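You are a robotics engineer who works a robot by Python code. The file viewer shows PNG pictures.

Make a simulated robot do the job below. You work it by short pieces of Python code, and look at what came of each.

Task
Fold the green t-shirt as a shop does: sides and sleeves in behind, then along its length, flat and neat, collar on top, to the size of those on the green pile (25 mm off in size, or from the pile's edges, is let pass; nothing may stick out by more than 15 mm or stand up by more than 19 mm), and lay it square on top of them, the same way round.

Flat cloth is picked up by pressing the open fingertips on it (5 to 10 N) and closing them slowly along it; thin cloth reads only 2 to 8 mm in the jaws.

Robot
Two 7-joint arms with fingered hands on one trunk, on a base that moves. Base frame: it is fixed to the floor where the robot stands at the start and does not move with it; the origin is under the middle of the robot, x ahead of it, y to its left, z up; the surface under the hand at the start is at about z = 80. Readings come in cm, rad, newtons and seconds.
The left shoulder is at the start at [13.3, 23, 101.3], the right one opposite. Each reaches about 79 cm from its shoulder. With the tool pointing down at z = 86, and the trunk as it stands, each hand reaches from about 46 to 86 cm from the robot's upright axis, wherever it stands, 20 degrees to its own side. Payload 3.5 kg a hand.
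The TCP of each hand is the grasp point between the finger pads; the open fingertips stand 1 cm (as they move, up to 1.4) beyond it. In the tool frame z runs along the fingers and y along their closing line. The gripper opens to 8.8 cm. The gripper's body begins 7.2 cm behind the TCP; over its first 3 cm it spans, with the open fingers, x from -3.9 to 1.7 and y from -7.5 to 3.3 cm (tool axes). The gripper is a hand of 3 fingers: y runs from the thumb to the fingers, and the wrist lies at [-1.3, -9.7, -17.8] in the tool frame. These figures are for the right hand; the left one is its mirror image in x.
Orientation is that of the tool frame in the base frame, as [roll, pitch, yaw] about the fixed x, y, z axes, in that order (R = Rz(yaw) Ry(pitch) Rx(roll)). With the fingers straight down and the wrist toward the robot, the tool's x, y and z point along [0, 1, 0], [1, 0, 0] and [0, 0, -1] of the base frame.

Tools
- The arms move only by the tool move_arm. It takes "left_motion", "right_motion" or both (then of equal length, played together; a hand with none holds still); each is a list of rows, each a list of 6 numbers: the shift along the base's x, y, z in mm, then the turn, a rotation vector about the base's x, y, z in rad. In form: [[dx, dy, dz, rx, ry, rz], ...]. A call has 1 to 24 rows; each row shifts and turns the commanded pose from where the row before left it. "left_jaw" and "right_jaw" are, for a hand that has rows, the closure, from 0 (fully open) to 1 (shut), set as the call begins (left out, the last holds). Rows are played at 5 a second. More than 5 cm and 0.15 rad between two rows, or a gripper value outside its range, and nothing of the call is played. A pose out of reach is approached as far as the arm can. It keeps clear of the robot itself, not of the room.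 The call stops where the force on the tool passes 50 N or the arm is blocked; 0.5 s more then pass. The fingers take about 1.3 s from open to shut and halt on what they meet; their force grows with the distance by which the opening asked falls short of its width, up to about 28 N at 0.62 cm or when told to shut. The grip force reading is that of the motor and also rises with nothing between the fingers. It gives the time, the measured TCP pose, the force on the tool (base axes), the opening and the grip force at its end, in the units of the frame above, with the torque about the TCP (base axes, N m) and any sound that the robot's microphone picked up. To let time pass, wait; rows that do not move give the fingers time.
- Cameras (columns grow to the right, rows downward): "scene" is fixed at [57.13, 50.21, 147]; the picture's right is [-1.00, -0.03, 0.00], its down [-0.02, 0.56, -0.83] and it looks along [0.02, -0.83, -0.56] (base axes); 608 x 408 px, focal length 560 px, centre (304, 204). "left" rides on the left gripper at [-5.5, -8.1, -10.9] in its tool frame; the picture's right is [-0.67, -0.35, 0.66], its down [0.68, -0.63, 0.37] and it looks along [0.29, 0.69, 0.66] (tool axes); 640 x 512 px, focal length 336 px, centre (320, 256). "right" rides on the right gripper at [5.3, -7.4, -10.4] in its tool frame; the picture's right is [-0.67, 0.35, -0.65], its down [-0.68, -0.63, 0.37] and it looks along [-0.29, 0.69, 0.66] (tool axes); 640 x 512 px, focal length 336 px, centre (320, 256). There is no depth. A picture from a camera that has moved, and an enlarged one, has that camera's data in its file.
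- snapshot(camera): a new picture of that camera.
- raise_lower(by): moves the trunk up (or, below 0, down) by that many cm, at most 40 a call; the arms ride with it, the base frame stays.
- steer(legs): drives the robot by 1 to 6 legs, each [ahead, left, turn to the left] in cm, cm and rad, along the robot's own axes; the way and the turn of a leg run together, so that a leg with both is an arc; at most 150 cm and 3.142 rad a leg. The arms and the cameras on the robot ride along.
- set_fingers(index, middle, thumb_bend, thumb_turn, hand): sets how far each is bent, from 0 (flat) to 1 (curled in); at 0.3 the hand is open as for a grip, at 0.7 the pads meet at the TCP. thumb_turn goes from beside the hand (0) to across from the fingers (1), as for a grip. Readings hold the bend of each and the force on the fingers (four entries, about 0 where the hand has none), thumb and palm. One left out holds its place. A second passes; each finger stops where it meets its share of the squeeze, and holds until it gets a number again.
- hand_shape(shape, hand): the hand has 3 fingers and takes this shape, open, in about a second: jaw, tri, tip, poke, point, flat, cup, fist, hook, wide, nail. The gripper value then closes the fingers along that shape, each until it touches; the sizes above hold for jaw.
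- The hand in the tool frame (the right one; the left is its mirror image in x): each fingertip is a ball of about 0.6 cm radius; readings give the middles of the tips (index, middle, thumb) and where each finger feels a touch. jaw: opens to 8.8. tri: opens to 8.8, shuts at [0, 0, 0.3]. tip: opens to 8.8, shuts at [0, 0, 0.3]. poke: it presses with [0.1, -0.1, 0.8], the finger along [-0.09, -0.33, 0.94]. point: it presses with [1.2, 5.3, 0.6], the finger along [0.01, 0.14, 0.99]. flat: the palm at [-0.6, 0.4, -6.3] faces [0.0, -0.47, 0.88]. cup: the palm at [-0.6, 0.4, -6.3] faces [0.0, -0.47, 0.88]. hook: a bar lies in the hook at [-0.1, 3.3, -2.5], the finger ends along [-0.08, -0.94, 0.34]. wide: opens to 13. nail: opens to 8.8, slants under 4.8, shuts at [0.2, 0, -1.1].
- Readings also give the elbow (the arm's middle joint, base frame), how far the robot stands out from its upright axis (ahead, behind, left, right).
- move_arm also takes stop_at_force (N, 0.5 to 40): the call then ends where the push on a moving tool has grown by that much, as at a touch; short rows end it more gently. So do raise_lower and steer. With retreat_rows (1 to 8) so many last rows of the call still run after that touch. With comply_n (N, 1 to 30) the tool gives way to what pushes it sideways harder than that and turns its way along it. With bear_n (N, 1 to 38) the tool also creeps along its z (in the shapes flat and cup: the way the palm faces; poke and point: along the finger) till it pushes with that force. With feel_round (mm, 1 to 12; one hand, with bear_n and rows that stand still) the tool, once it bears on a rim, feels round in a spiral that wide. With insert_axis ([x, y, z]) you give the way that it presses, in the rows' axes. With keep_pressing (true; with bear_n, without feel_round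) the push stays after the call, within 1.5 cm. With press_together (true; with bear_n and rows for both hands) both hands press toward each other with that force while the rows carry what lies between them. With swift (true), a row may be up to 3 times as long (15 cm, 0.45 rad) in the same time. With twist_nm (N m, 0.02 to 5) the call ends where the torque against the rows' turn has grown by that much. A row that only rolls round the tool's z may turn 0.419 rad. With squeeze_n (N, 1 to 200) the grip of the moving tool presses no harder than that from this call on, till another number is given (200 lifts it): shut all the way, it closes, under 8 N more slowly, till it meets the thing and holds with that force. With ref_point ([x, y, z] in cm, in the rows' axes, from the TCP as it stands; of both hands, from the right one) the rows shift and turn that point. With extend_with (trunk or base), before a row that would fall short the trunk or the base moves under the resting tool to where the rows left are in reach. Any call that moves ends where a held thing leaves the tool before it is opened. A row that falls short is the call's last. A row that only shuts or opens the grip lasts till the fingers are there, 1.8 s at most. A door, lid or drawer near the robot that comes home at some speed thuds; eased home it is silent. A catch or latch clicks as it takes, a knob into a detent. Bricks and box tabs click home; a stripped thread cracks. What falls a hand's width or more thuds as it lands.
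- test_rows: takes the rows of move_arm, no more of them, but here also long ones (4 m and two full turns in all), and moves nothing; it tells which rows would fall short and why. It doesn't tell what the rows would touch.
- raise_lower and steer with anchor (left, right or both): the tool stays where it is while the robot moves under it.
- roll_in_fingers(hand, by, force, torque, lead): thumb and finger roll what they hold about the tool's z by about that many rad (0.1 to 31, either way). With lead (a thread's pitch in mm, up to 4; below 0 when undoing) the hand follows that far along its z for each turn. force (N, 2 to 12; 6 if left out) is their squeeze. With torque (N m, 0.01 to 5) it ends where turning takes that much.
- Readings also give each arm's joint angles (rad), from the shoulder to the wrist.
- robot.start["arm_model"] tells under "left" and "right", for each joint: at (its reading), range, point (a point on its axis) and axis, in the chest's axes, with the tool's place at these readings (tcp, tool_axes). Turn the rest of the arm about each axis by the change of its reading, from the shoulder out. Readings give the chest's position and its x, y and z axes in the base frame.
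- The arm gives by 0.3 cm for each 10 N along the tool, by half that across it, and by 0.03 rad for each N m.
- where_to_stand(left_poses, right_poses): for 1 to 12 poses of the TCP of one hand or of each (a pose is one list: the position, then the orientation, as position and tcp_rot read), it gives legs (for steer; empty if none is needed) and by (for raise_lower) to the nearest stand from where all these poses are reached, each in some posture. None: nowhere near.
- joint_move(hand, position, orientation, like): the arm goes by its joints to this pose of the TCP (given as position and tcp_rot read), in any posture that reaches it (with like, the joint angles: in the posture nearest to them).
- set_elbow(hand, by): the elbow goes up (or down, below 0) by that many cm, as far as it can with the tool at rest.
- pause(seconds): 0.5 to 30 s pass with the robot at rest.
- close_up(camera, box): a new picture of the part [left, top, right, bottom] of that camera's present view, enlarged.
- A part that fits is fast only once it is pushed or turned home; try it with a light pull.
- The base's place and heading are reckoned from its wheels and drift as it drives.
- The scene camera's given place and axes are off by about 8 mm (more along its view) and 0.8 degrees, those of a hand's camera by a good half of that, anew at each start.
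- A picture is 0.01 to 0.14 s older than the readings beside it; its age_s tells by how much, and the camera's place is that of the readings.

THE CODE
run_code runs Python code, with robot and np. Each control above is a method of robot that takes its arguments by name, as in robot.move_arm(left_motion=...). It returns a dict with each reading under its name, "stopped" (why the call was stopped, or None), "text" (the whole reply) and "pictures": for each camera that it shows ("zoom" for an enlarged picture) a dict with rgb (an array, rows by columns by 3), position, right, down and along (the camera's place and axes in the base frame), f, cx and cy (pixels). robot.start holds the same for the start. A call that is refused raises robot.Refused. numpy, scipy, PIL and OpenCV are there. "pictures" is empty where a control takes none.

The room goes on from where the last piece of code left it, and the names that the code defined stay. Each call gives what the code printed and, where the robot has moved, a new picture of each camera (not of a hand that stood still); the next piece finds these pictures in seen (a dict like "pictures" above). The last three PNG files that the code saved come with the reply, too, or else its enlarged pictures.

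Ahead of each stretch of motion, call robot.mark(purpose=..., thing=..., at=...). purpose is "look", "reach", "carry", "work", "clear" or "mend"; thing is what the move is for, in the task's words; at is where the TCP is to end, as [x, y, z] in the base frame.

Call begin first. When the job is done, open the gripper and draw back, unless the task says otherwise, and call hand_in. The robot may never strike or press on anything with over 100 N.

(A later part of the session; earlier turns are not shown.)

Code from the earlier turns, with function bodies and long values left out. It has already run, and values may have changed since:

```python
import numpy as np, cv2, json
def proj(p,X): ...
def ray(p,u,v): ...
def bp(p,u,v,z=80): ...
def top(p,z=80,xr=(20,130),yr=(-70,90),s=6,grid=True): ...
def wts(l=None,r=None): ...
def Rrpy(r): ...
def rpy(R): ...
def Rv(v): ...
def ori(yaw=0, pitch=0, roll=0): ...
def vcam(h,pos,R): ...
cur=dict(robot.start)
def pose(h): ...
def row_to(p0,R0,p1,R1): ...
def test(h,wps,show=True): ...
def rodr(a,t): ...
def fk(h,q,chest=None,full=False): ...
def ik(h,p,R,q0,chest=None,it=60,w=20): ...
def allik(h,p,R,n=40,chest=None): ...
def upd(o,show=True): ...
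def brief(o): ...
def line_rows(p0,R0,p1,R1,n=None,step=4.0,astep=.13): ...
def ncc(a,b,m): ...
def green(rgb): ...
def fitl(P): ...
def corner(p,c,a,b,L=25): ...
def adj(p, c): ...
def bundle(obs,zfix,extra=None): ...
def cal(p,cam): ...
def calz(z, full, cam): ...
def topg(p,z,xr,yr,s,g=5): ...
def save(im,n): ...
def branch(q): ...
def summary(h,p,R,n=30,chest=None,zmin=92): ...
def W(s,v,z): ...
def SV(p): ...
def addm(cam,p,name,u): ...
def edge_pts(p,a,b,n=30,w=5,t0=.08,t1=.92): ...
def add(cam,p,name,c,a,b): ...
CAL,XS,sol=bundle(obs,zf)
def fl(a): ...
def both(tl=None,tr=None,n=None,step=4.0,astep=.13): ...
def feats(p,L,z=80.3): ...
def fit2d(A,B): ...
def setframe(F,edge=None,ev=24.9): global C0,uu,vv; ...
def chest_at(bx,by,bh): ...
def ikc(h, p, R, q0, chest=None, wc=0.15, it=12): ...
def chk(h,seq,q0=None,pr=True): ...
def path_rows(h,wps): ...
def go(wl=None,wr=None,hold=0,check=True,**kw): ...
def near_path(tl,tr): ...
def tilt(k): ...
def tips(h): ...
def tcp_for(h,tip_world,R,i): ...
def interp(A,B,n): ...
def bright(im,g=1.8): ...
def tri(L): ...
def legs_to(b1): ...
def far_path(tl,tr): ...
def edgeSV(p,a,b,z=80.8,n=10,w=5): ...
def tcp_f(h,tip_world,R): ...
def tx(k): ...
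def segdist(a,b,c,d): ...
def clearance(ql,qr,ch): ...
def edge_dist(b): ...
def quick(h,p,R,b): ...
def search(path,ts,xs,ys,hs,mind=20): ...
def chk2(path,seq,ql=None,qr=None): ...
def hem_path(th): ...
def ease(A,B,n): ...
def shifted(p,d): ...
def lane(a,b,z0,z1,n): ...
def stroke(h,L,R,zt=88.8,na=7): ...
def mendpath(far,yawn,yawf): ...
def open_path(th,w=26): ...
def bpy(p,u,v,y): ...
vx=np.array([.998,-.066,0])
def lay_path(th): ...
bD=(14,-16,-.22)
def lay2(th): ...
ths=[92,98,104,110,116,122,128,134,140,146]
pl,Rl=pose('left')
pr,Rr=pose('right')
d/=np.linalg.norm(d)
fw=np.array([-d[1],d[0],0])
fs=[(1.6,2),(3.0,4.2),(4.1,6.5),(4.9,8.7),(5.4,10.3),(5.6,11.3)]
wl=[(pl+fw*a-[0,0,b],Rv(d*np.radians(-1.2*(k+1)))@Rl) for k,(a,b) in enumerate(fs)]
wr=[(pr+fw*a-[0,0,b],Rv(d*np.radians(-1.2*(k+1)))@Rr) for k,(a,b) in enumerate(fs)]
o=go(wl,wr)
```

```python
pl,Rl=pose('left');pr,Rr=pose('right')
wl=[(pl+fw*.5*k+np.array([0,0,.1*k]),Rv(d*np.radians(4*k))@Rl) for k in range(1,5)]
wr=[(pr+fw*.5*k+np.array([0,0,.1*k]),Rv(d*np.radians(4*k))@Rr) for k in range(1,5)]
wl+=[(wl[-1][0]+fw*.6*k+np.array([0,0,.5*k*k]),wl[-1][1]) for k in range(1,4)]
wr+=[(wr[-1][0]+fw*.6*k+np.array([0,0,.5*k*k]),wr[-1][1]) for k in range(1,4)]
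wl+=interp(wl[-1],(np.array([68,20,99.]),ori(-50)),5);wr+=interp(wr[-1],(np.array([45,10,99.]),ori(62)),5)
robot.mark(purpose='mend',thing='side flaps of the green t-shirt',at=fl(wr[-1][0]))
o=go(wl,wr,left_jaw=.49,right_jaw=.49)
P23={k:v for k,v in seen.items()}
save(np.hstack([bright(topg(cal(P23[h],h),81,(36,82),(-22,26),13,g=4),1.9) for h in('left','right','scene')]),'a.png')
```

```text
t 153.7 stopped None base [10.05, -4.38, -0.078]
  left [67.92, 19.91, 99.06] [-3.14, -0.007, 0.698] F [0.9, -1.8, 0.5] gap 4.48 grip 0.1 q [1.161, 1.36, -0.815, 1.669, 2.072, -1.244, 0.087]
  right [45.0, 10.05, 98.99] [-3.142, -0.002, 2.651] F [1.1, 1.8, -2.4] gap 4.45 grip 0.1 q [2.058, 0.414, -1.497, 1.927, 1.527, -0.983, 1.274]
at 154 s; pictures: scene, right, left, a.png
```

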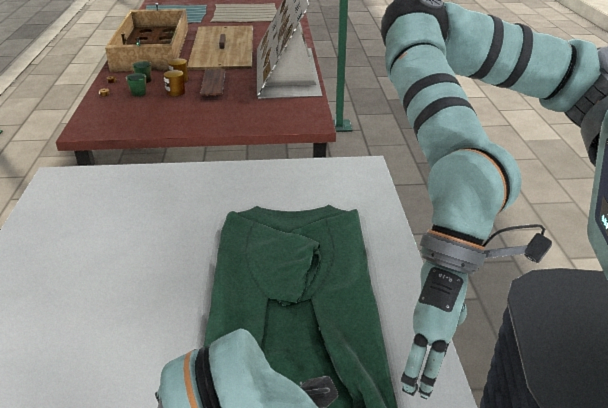

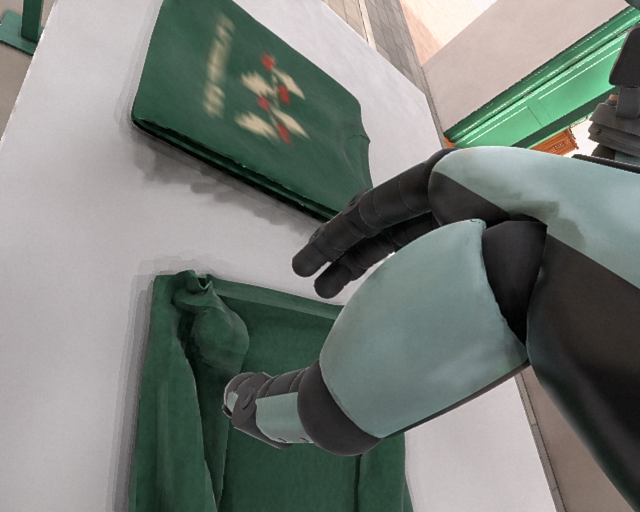

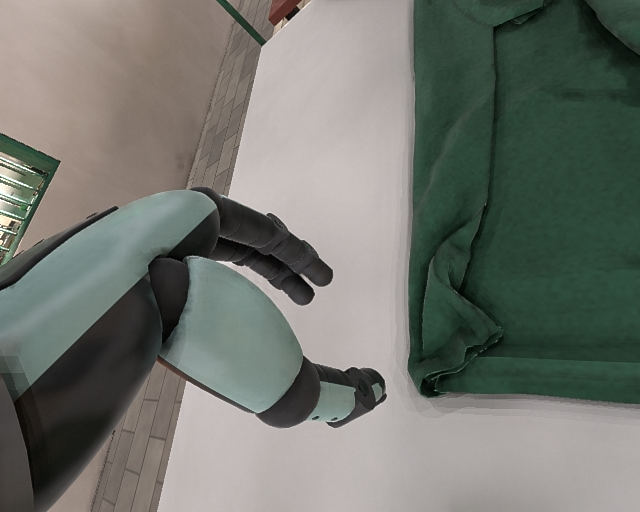

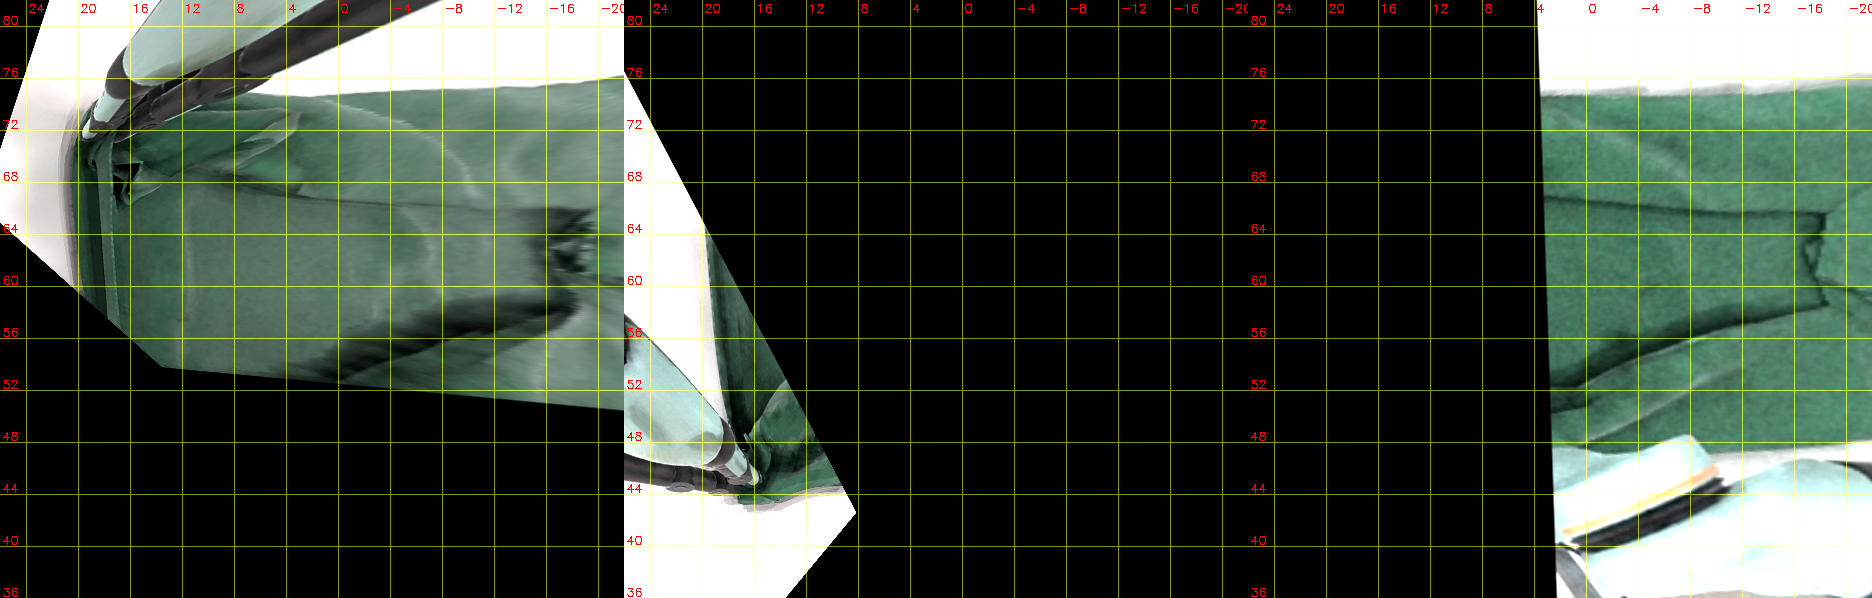

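```python
P24={k:v for k,v in seen.items()}
Zl=robot.close_up(camera='left',box=[390,170,590,420])['pictures']['zoom'];Zl24=Zl
Zr=robot.close_up(camera='right',box=[110,255,330,512])['pictures']['zoom'];Zr24=Zr
save(np.hstack([bright(topg(cal(P24[h],h),81,(36,82),(-22,26),13,g=4),1.9) for h in('left','right','scene')]),'a.png')
save(cv2.resize(bright(Zl['rgb'],2.3),None,fx=2,fy=2,interpolation=cv2.INTER_CUBIC),'b.png')
save(cv2.resize(bright(Zr['rgb'],2.3),None,fx=2,fy=2,interpolation=cv2.INTER_CUBIC),'c.png')
```

```text
at 154 s; pictures: a.png, b.png, c.png
```

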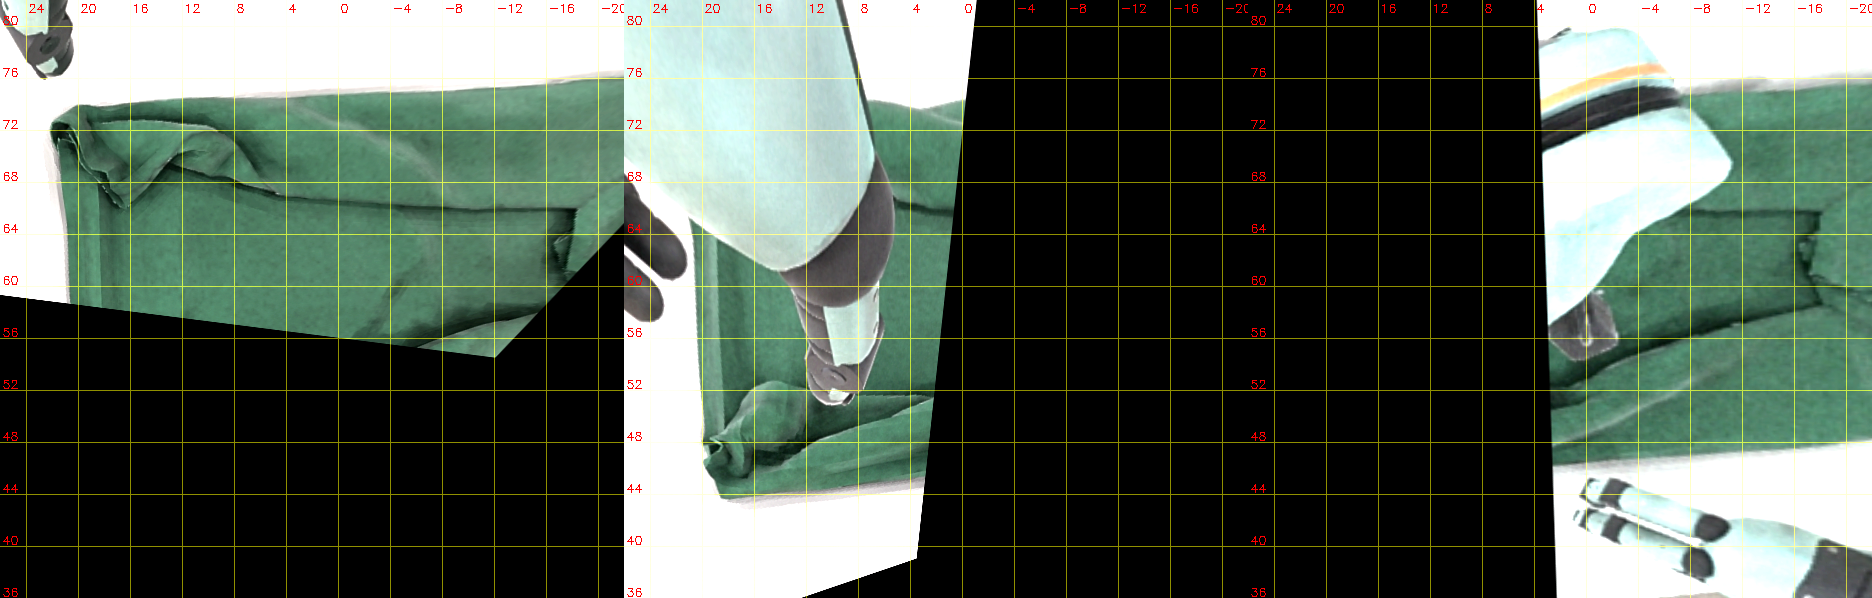

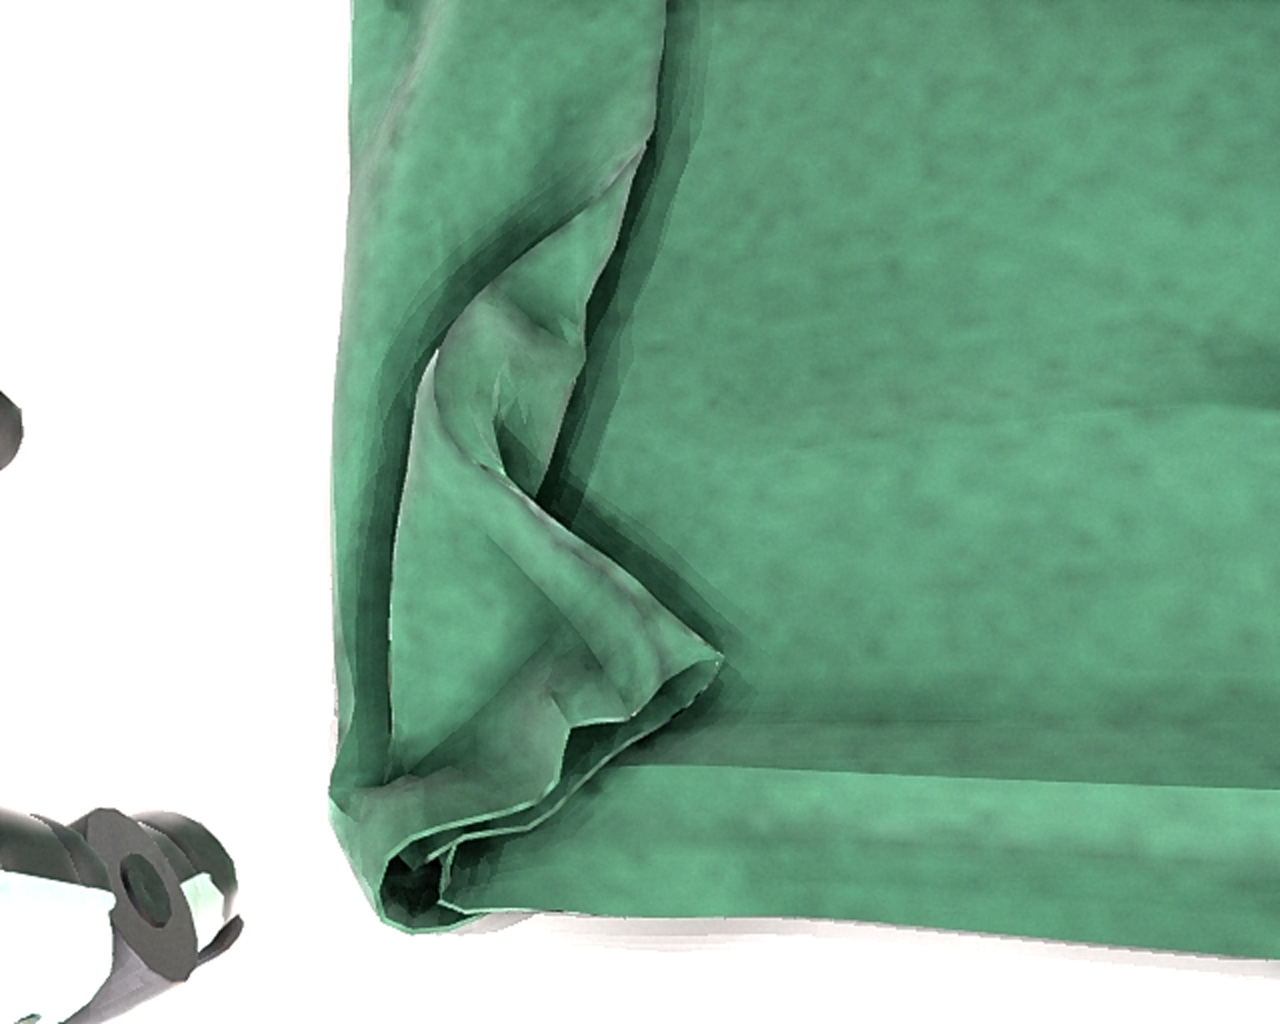

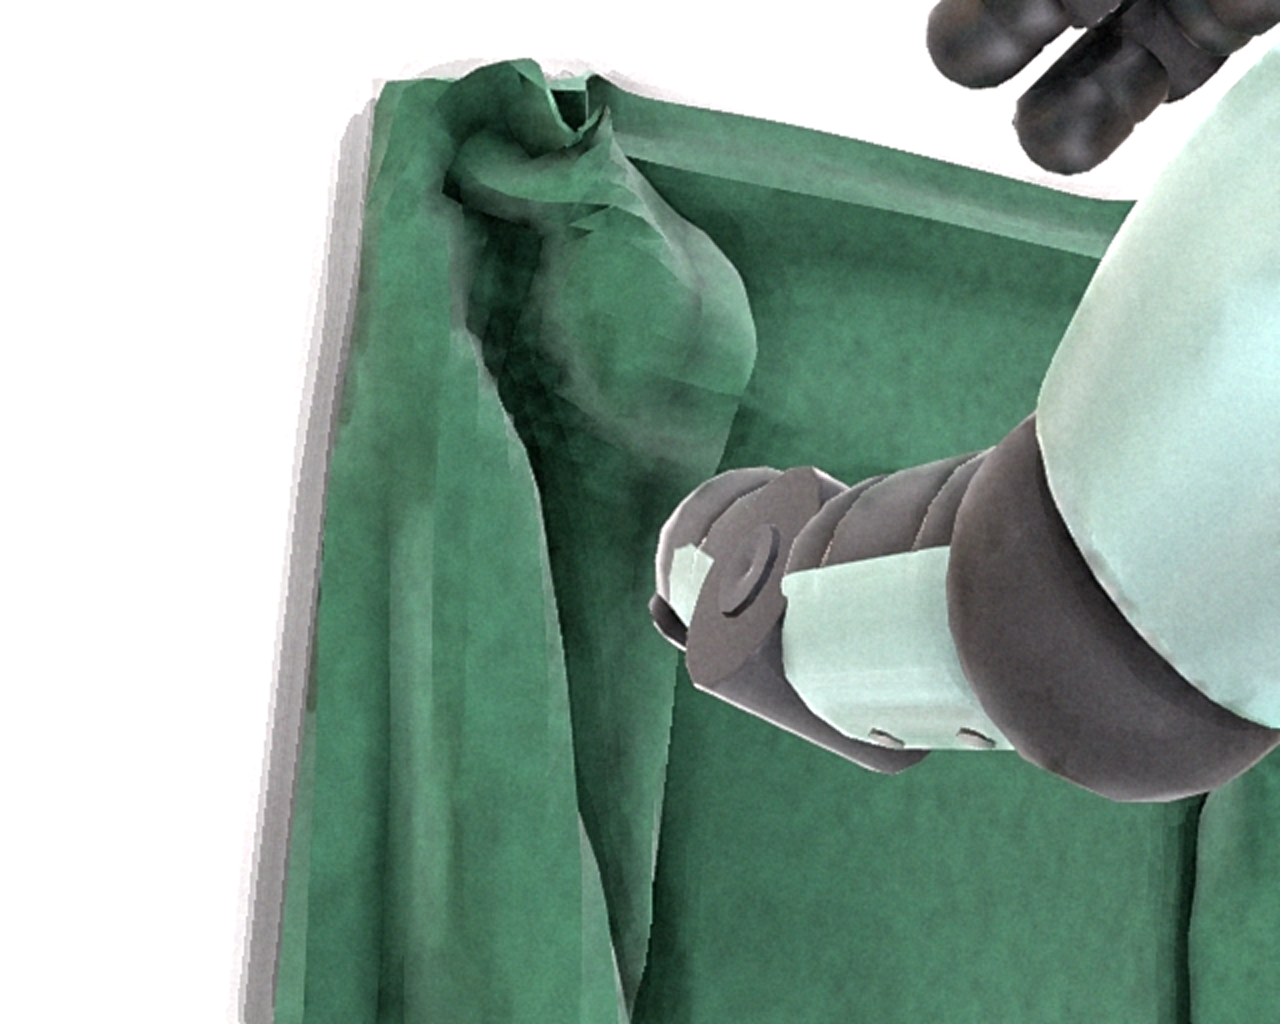

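```python
tL=(np.array([61,21,90.]),ori(-112,0));tR=(np.array([42,6,97.]),ori(50,0))
c=vcam('left',*tL);print(proj(c,np.array([[52,15,82],[46,19,82],[50,5,81.]]))[0].round())
robot.mark(purpose='mend',thing='near side flap of the green t-shirt',at=fl(tL[0]))
o=go(interp(pose('left'),tL,9),interp(pose('right'),tR,9))
Zl=robot.close_up(camera='left',box=[380,150,640,420])['pictures']['zoom'];Zl25=Zl
save(cv2.resize(bright(Zl['rgb'],2.3),None,fx=2,fy=2,interpolation=cv2.INTER_CUBIC),'b.png')
```

```text
[[415. 198.]
 [512. 127.]
 [348. 164.]]
t 156.7 stopped None base [10.06, -4.38, -0.078]
  left [61.02, 21.08, 89.9] [3.142, 0.0, -0.384] F [0.1, -3.9, 0.0] gap 4.48 grip 0.2 q [0.998, 1.183, -0.757, 1.466, 2.595, -1.827, -0.878]
  right [42.02, 5.98, 96.98] [3.136, -0.002, 2.447] F [0.6, 1.6, -1.6] gap 4.45 grip 0.1 q [2.08, 0.463, -1.555, 2.168, 1.361, -1.152, 1.782]
at 157 s; pictures: scene, right, left, b.png
```

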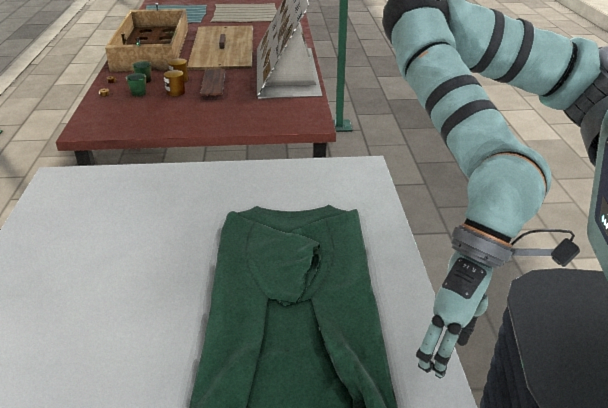

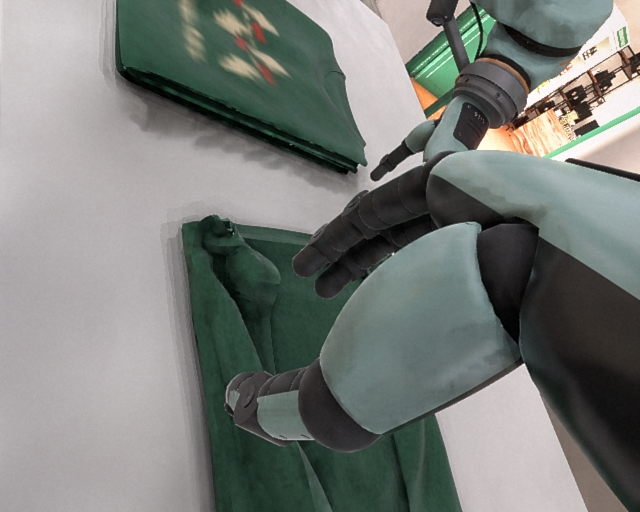

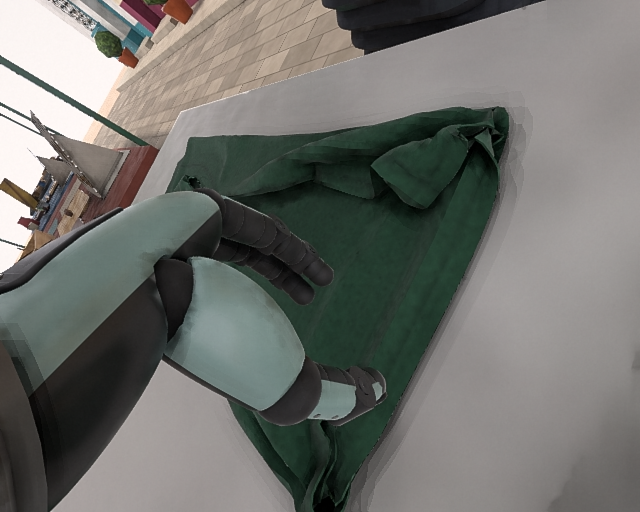

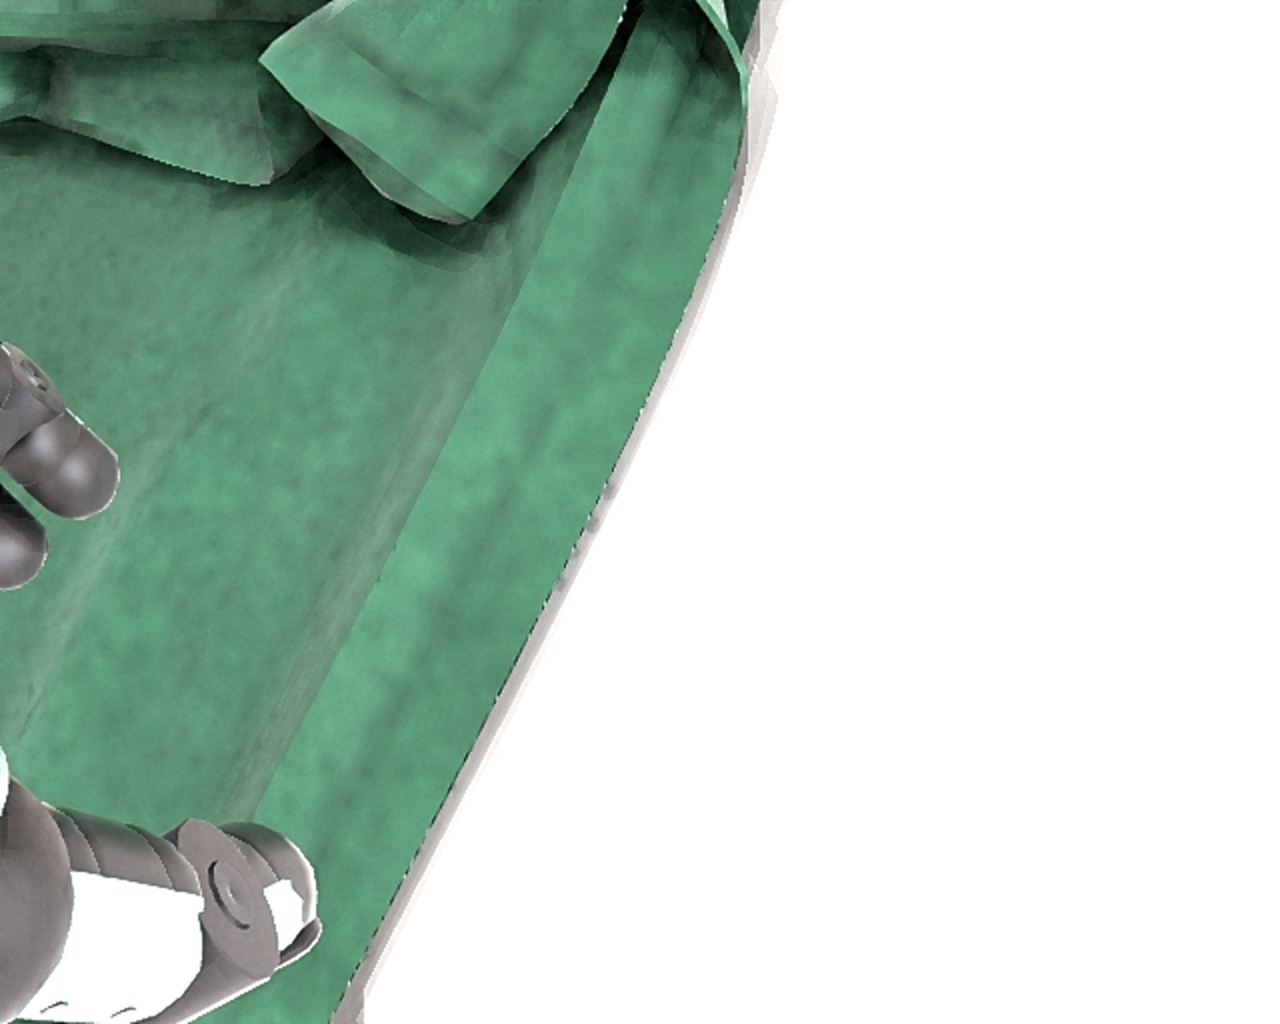

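```python
ps=robot.snapshot(camera='scene')['pictures']['scene']
pl=robot.snapshot(camera='left')['pictures']['left']
pr=robot.snapshot(camera='right')['pictures']['right']
from PIL import Image
Image.fromarray(ps['rgb']).save('a_s.png');Image.fromarray(pl['rgb']).save('a_l.png');Image.fromarray(pr['rgb']).save('a_r.png')
```

```text
at 157 s; pictures: a_s.png, a_l.png, a_r.png
```

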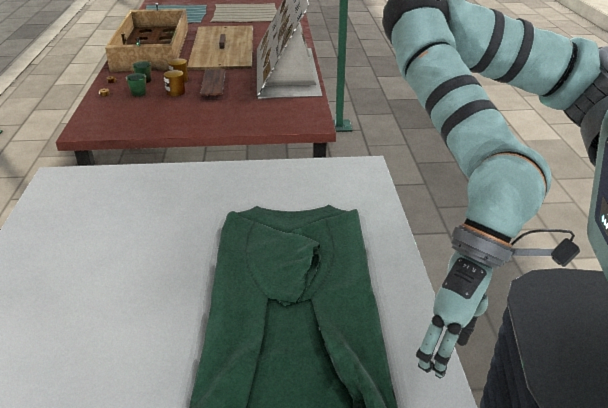

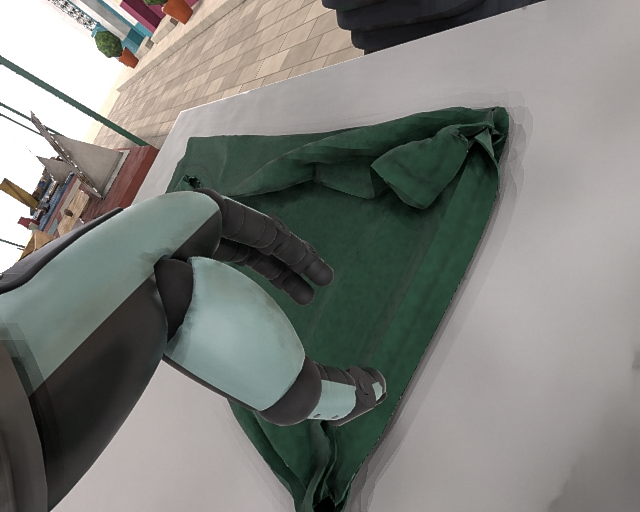

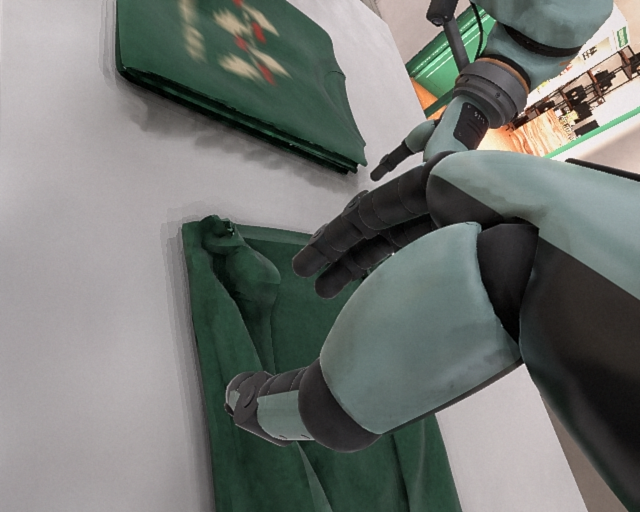

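```python
zl=robot.close_up(camera='left',box=[340,80,540,240])['pictures']['zoom']
zr=robot.close_up(camera='right',box=[160,190,360,390])['pictures']['zoom']
zf=robot.close_up(camera='left',box=[210,372,410,512])['pictures']['zoom']
print(zl['rgb'].shape,zr['rgb'].shape,zf['rgb'].shape)
def big(p,k=1.5,g=1.9): return cv2.resize(bright(p['rgb'],g),None,fx=k,fy=k,interpolation=cv2.INTER_CUBIC)
save(big(zl),'zl.png');save(big(zr),'zr.png');save(big(zf),'zf.png')
print(cur.keys()); print(CAL)
```

```text
(512, 640, 3) (512, 640, 3) (512, 640, 3)
dict_keys(['stopped', 'text', 'time_s', 'left_position', 'left_tcp_rot', 'left_force', 'left_moment', 'left_finger_gap', 'left_grip_force', 'left_shape', 'left_bend', 'left_finger forces', 'left_fingertips', 'left_joint angles', 'left_elbow', 'right_position', 'right_tcp_rot', 'right_force', 'right_moment', 'right_finger_gap', 'right_grip_force', 'right_shape', 'right_bend', 'right_finger forces', 'right_fingertips', 'right_joint angles', 'right_elbow', 'trunk travel left (down, up)', 'robot x, y, heading', 'stands out', 'chest position', 'chest axes', 'pictures', 'arm_model', "left joints allow a turn about the tool's z of", "right joints allow a turn about the tool's z of", 'left_mean force', 'right_mean force', 'right_touch', 'cut short', 'right hand out of reach, approached as far as the arm can'])
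{'scene': array([-0.00265555, -0.00586839, -0.00084639,  0.04714953, -0.0152995 ,
       -0.39140583]), 'left': array([ 0.00159139,  0.00439988,  0.00129937,  0.00968301, -0.10784235,
       -0.11541592]), 'right': array([ 9.21820129e-04, -1.52244709e-03,  1.35472108e-04, -1.97082742e-01,
       -7.91654574e-02,  6.30723840e-01])}
at 157 s; pictures: zl.png, zr.png, zf.png
```

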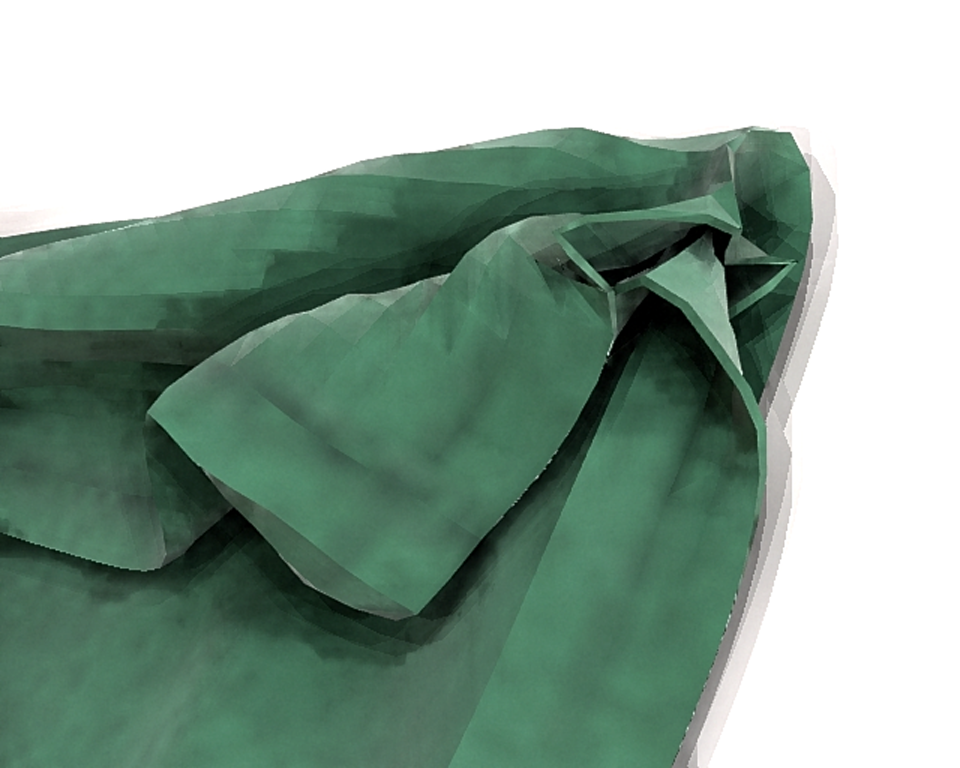

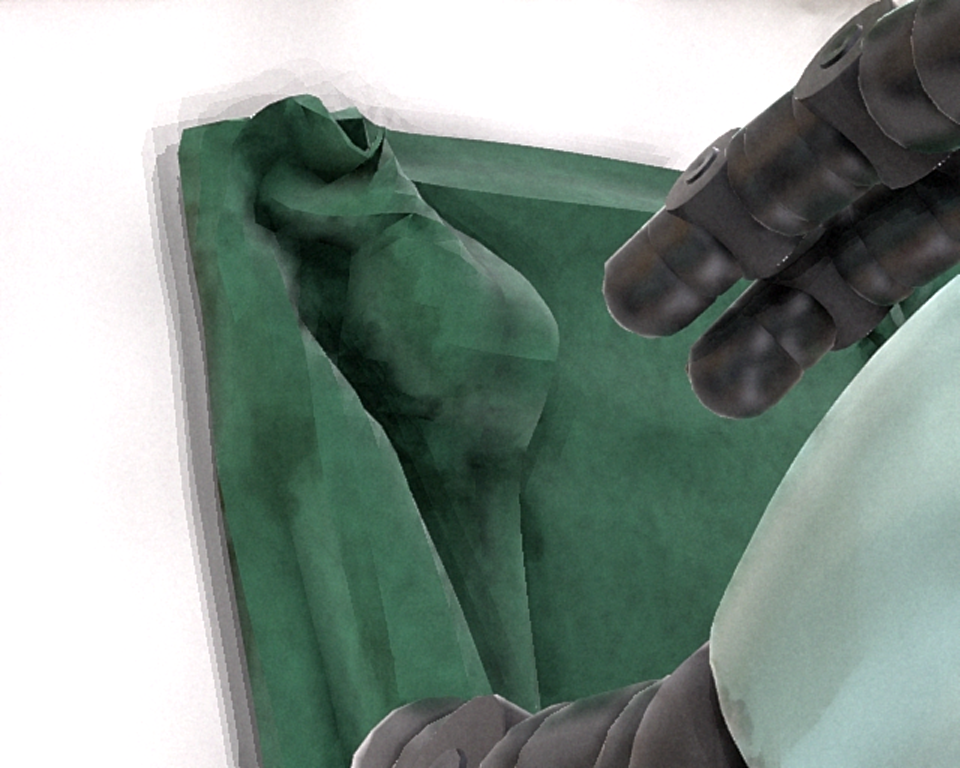

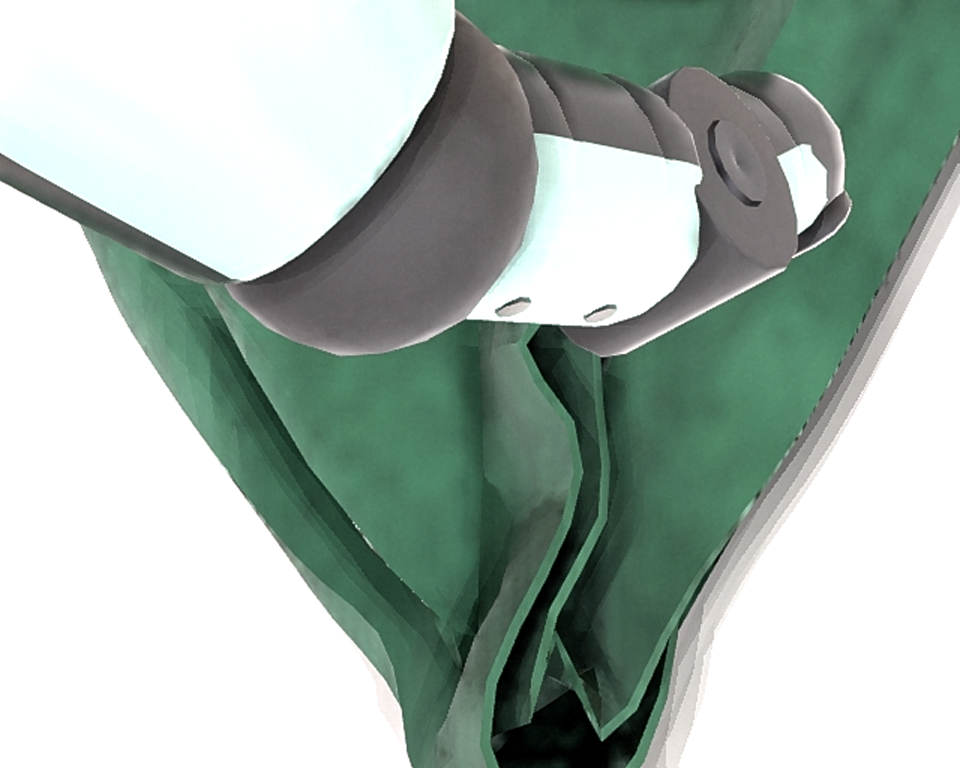

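```python
PL=cal(pl,'left');PR=cal(pr,'right');PS=cal(ps,'scene')
a=topg(PL,81.2,(35,82),(-20,28),14);b=topg(PR,81.2,(35,82),(-20,28),14)
save(bright(np.hstack([a,b]),1.6),'t1.png')
c=topg(PS,80.8,(35,82),(-55,8),14);save(bright(c,1.6),'t2.png')
print(tips('left').round(1),tips('right').round(1))
print(PL['position'],PR['position'])
```

```text
[[59.5 18.6 89.7]
 [60.8 18.2 89.6]
 [62.1 23.8 89.7]] [[43.5  8.4 96.7]
 [44.5  7.5 96.7]
 [40.2  3.8 96.8]]
[ 58.86079729  30.79708524 101.00928748] [ 33.85560725   4.17718086 106.55497649]
at 157 s; pictures: t1.png, t2.png
```

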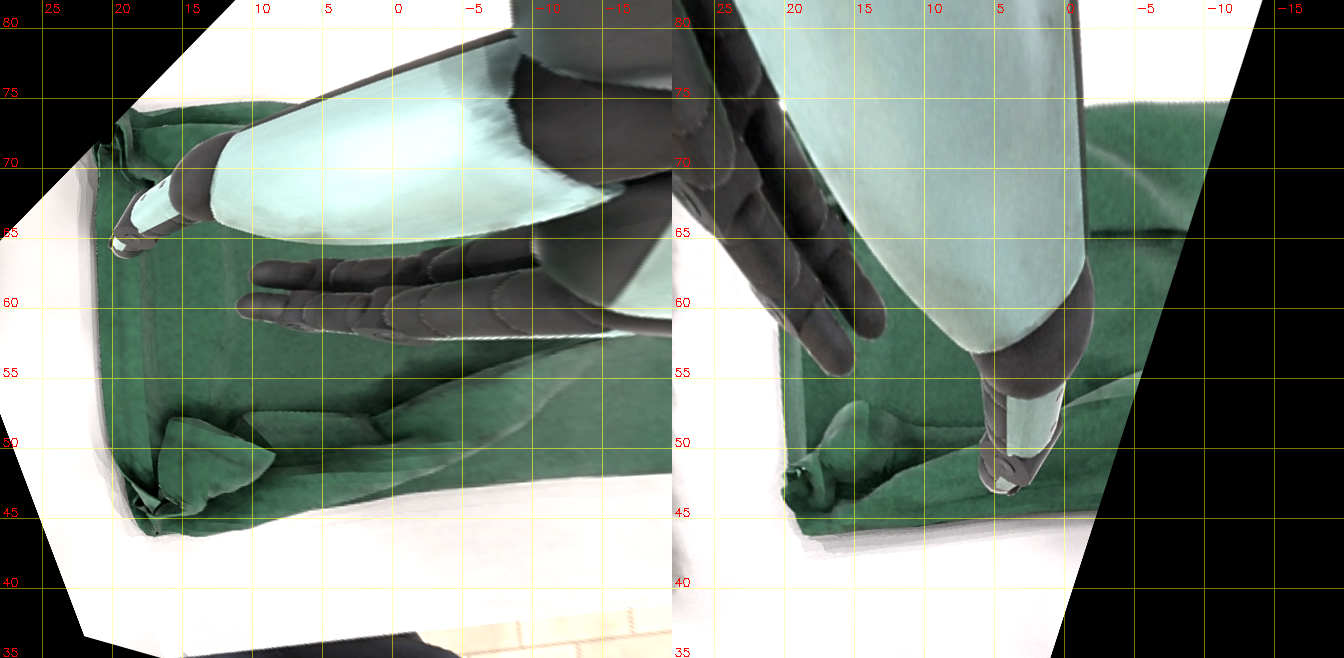

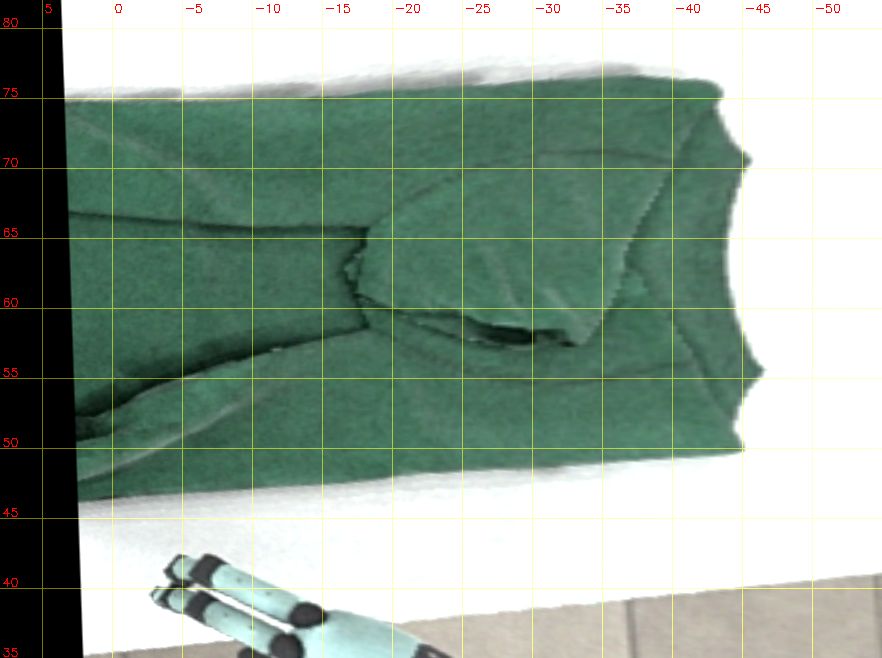

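```python
ZL=cal(zl,'left');ZR_=cal(zr,'right')
def d2z(u): return (u[0]/1.5,u[1]/1.5)
print('corner',tri([(ZL,d2z((415,613))),(ZR_,d2z((558,357)))]))
# epipolar lines of left features in right zoom
im=big(zr).copy()
for name,u in dict(corner=(415,613),mid=(310,585),peak=(149,411),valley=(235,512),v2=(160,570),hemA=(608,355),hemB=(612,290),hemC=(560,232),hemD=(738,228),out=(808,165)).items():
    for z in (80.5,81.5,82.5,83.5,84.5):
        X=bp(ZL,*d2z(u),z);q,_=proj(ZR_,X);q=(q*1.5).astype(int)
        cv2.circle(im,tuple(int(t) for t in q),3 if z!=80.5 else 6,(255,0,0),-1)
    cv2.putText(im,name,tuple(int(t) for t in q),0,.5,(255,255,0),1)
    print(name,bp(ZL,*d2z(u),81.5).round(1),bp(ZL,*d2z(u),83).round(1))
save(im,'e.png')
```

```text
corner (array([52.61111186, 14.78784141, 80.88215588]), [1.08, 1.08])
corner [52.2 16.2 81.5] [52.7 17.3 83. ]
mid [52.2 14.2 81.5] [52.7 15.4 83. ]
peak [49.8  8.8 81.5] [50.5 10.5 83. ]
valley [51.3 12.  81.5] [51.9 13.4 83. ]
v2 [52.6 11.1 81.5] [53.1 12.6 83. ]
hemA [47.7 16.9 81.5] [48.6 18.  83. ]
hemB [46.7 16.4 81.5] [47.6 17.6 83. ]
hemC [45.8 15.1 81.5] [46.8 16.3 83. ]
hemD [45.6 17.8 81.5] [46.6 18.8 83. ]
out [44.6 18.3 81.5] [45.7 19.3 83. ]
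at 157 s; pictures: e.png
```

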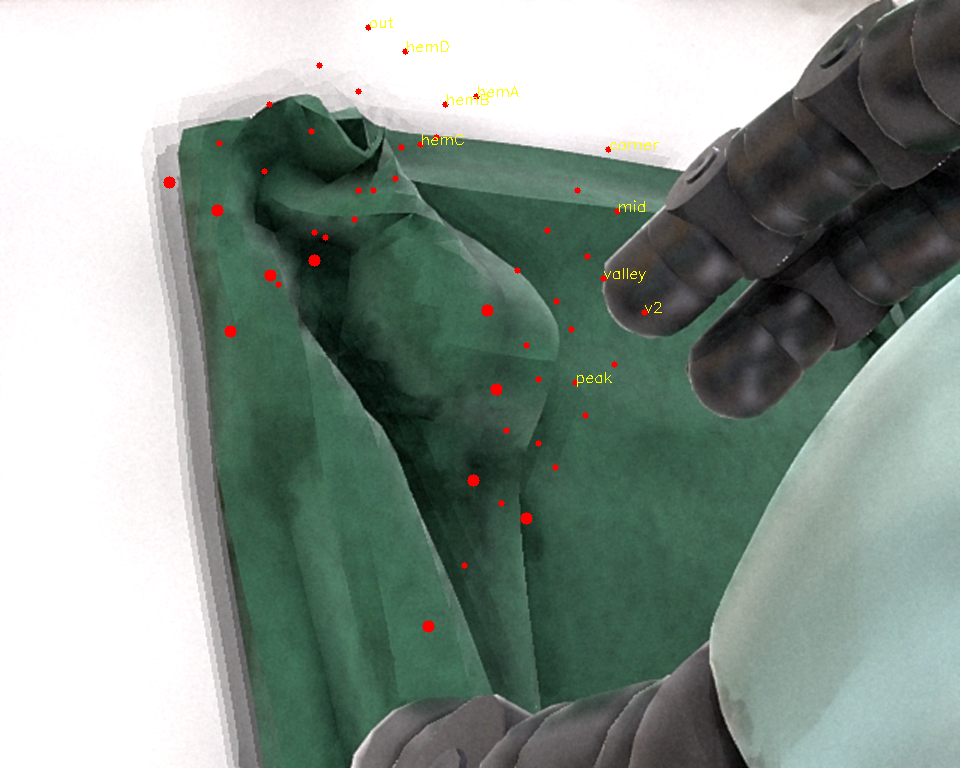

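```python
B=tuple(cur['robot x, y, heading'])
for yaw,pit in[(-135,0),(-135,15),(-150,15),(-150,25),(-165,15)]:
    print(yaw,pit)
    chk('left',[(np.array([55,18,87.]),ori((yaw-112)/2,pit/2),B),(np.array([52,15.3,82.]),ori(yaw,pit),B),(np.array([47.5,17.5,93.]),ori(yaw,pit),B),(np.array([55.6,20,82.]),ori(yaw,pit),B)])
print([ (j['range']) for j in robot.start['arm_model']['left']['joints']] if 'joints' in robot.start['arm_model']['left'] else robot.start['arm_model']['left'])
```

```text
-135 0
left [55. 18. 87.] [10.06 -4.38 -0.08] err 0.01 margin 0.34 [ 0.86  1.15 -0.7   1.69  2.52 -1.84 -0.88] elbow z 104
left [52.  15.3 82. ] [10.06 -4.38 -0.08] err 0.01 margin 0.44 [ 0.82  1.04 -0.77  1.72  2.43 -1.86 -0.98] elbow z 101
left [47.5 17.5 93. ] [10.06 -4.38 -0.08] err 0.01 margin 0.16 [ 0.9   1.35 -0.71  2.01  2.7  -1.85 -0.86] elbow z 109
left [55.6 20.  82. ] [10.06 -4.38 -0.08] err 0.02 margin 0.34 [ 0.85  1.06 -0.75  1.52  2.52 -1.98 -1.1 ] elbow z 102
-135 15
left [55. 18. 87.] [10.06 -4.38 -0.08] err 0.02 margin 0.23 [ 0.79  1.07 -0.57  1.59  2.64 -1.98 -0.87] elbow z 102
left [52.  15.3 82. ] [10.06 -4.38 -0.08] err 0.02 margin 0.17 [ 0.75  0.92 -0.62  1.5   2.69 -2.13 -0.97] elbow z 98
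left [47.5 17.5 93. ] [10.06 -4.38 -0.08] err 1.66 margin 0.03 [ 0.72  1.23 -0.51  1.9   2.83 -1.97 -0.84] elbow z 105
left [55.6 20.  82. ] [10.06 -4.38 -0.08] err 0.03 margin 0.05 [ 0.81  0.91 -0.6   1.26  2.81 -2.34 -0.99] elbow z 99
-150 15
left [55. 18. 87.] [10.06 -4.38 -0.08] err 0.02 margin 0.16 [ 0.85  1.05 -0.63  1.54  2.71 -2.1  -0.9 ] elbow z 102
left [52.  15.3 82. ] [10.06 -4.38 -0.08] err 0.02 margin 0.03 [ 0.93  0.93 -0.86  1.42  2.83 -2.25 -1.1 ] elbow z 101
left [47.5 17.5 93. ] [10.06 -4.38 -0.08] err 3.85 margin 0.03 [ 1.07  1.39 -1.02  1.92  2.83 -1.79 -1.22] elbow z 112
left [55.6 20.  82. ] [10.06 -4.38 -0.08] err 1.44 margin 0.03 [ 0.94  0.94 -0.83  1.27  2.83 -2.35 -1.16] elbow z 101
-150 25
left [55. 18. 87.] [10.06 -4.38 -0.08] err 0.01 margin 0.07 [ 0.82  0.99 -0.56  1.47  2.8  -2.21 -0.86] elbow z 101
left [52.  15.3 82. ] [10.06 -4.38 -0.08] err 4.62 margin 0.03 [ 0.93  1.   -0.99  1.35  2.83 -2.04 -1.31] elbow z 102
left [47.5 17.5 93. ] [10.06 -4.38 -0.08] err 8.77 margin 0.03 [ 0.97  1.62 -1.09  1.77  2.83 -1.45 -1.57] elbow z 115
left [55.6 20.  82. ] [10.06 -4.38 -0.08] err 7.36 margin 0.03 [ 0.92  0.95 -0.87  1.26  2.83 -2.26 -1.24] elbow z 101
-165 15
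left [55. 18. 87.] [10.06 -4.38 -0.08] err 0.01 margin 0.09 [ 0.92  1.04 -0.72  1.5   2.77 -2.17 -0.96] elbow z 103
left [52.  15.3 82. ] [10.06 -4.38 -0.08] err 1.26 margin 0.03 [ 1.09  0.94 -1.11  1.44  2.83 -2.24 -1.29] elbow z 103
left [47.5 17.5 93. ] [10.06 -4.38 -0.08] err 5.24 margin 0.03 [ 1.54  1.39 -1.59  1.93  2.83 -1.73 -1.51] elbow z 118
left [55.6 20.  82. ] [10.06 -4.38 -0.08] err 2.99 margin 0.03 [ 1.18  1.   -1.27  1.26  2.83 -2.19 -1.53] elbow z 106
{'at': [2.55324, 1.27496, -1.21807, 2.00661, 2.51868, -2.14885, 2.06577], 'range': [[-1.15192, 2.96706], [-0.40143, 2.56563], [-2.56563, 2.56563], [0.03491, 2.51327], [-2.86234, 2.86234], [-2.86234, 2.86234], [-3.00197, 3.00197]], 'point': [[3.57, 17.35, 0.01], [4.66, 23.01, 3.5], [7.45, 28.91, 9.74], [14.37, 40.51, 26.19], [15.32, 32.56, 31.47], [15.27, 13.97, 37.17], [19.91, 13.97, 34.21]], 'axis': [[0.001, -0.9555, -0.2951], [-0.8341, -0.1636, 0.5269], [-0.3087, -0.653, -0.6916], [0.9407, -0.102, -0.3237], [0.0027, 0.956, -0.2934], [-0.8316, 0.4108, -0.3736], [-0.8428, 0.0007, 0.5382]], 'slides': [False, False, False, False, False, False, False], 'tcp': [30.56, 12.69, 23.89], 'tool_axes': [[0.0, 1.0, -0.0012], [0.937, 0.0004, 0.3493], [0.3492, -0.0012, -0.937]]}
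at 157 s; pictures: none, as the robot has not moved
```

```python
robot.mark(purpose='mend',thing='green t-shirt: corner of the near side flap',at=[52.0,15.3,82])
Rn=ori(-135,8)
o=go(wl=ease(pose('left'),(np.array([51.8,15.0,85.6]),Rn),5),left_jaw=0.52)
print(tips('left').round(1))
zl=robot.close_up(camera='left',box=[200,140,520,396])['pictures']['zoom']
zr=robot.close_up(camera='right',box=[160,190,400,382])['pictures']['zoom']
save(big(zl),'zl.png');save(big(zr),'zr.png')
```

```text
t 158.1 stopped None base [10.06, -4.38, -0.078]
  left [51.8, 14.95, 85.6] [2.998, 0.0, -0.784] F [1.2, -4.7, 0.0] gap 4.22 grip 0.0 q [0.883, 1.105, -0.796, 1.698, 2.656, -1.883, -1.007]
  right [42.06, 5.98, 96.97] [3.136, -0.002, 2.447] F [0.0, 1.4, -2.1] gap 4.45 grip 0.0 q [2.08, 0.461, -1.555, 2.166, 1.361, -1.152, 1.78]
[[49.5 13.4 85.7]
 [50.5 12.4 85.7]
 [53.7 16.9 85. ]]
at 158 s; pictures: scene, left, zl.png, zr.png
```

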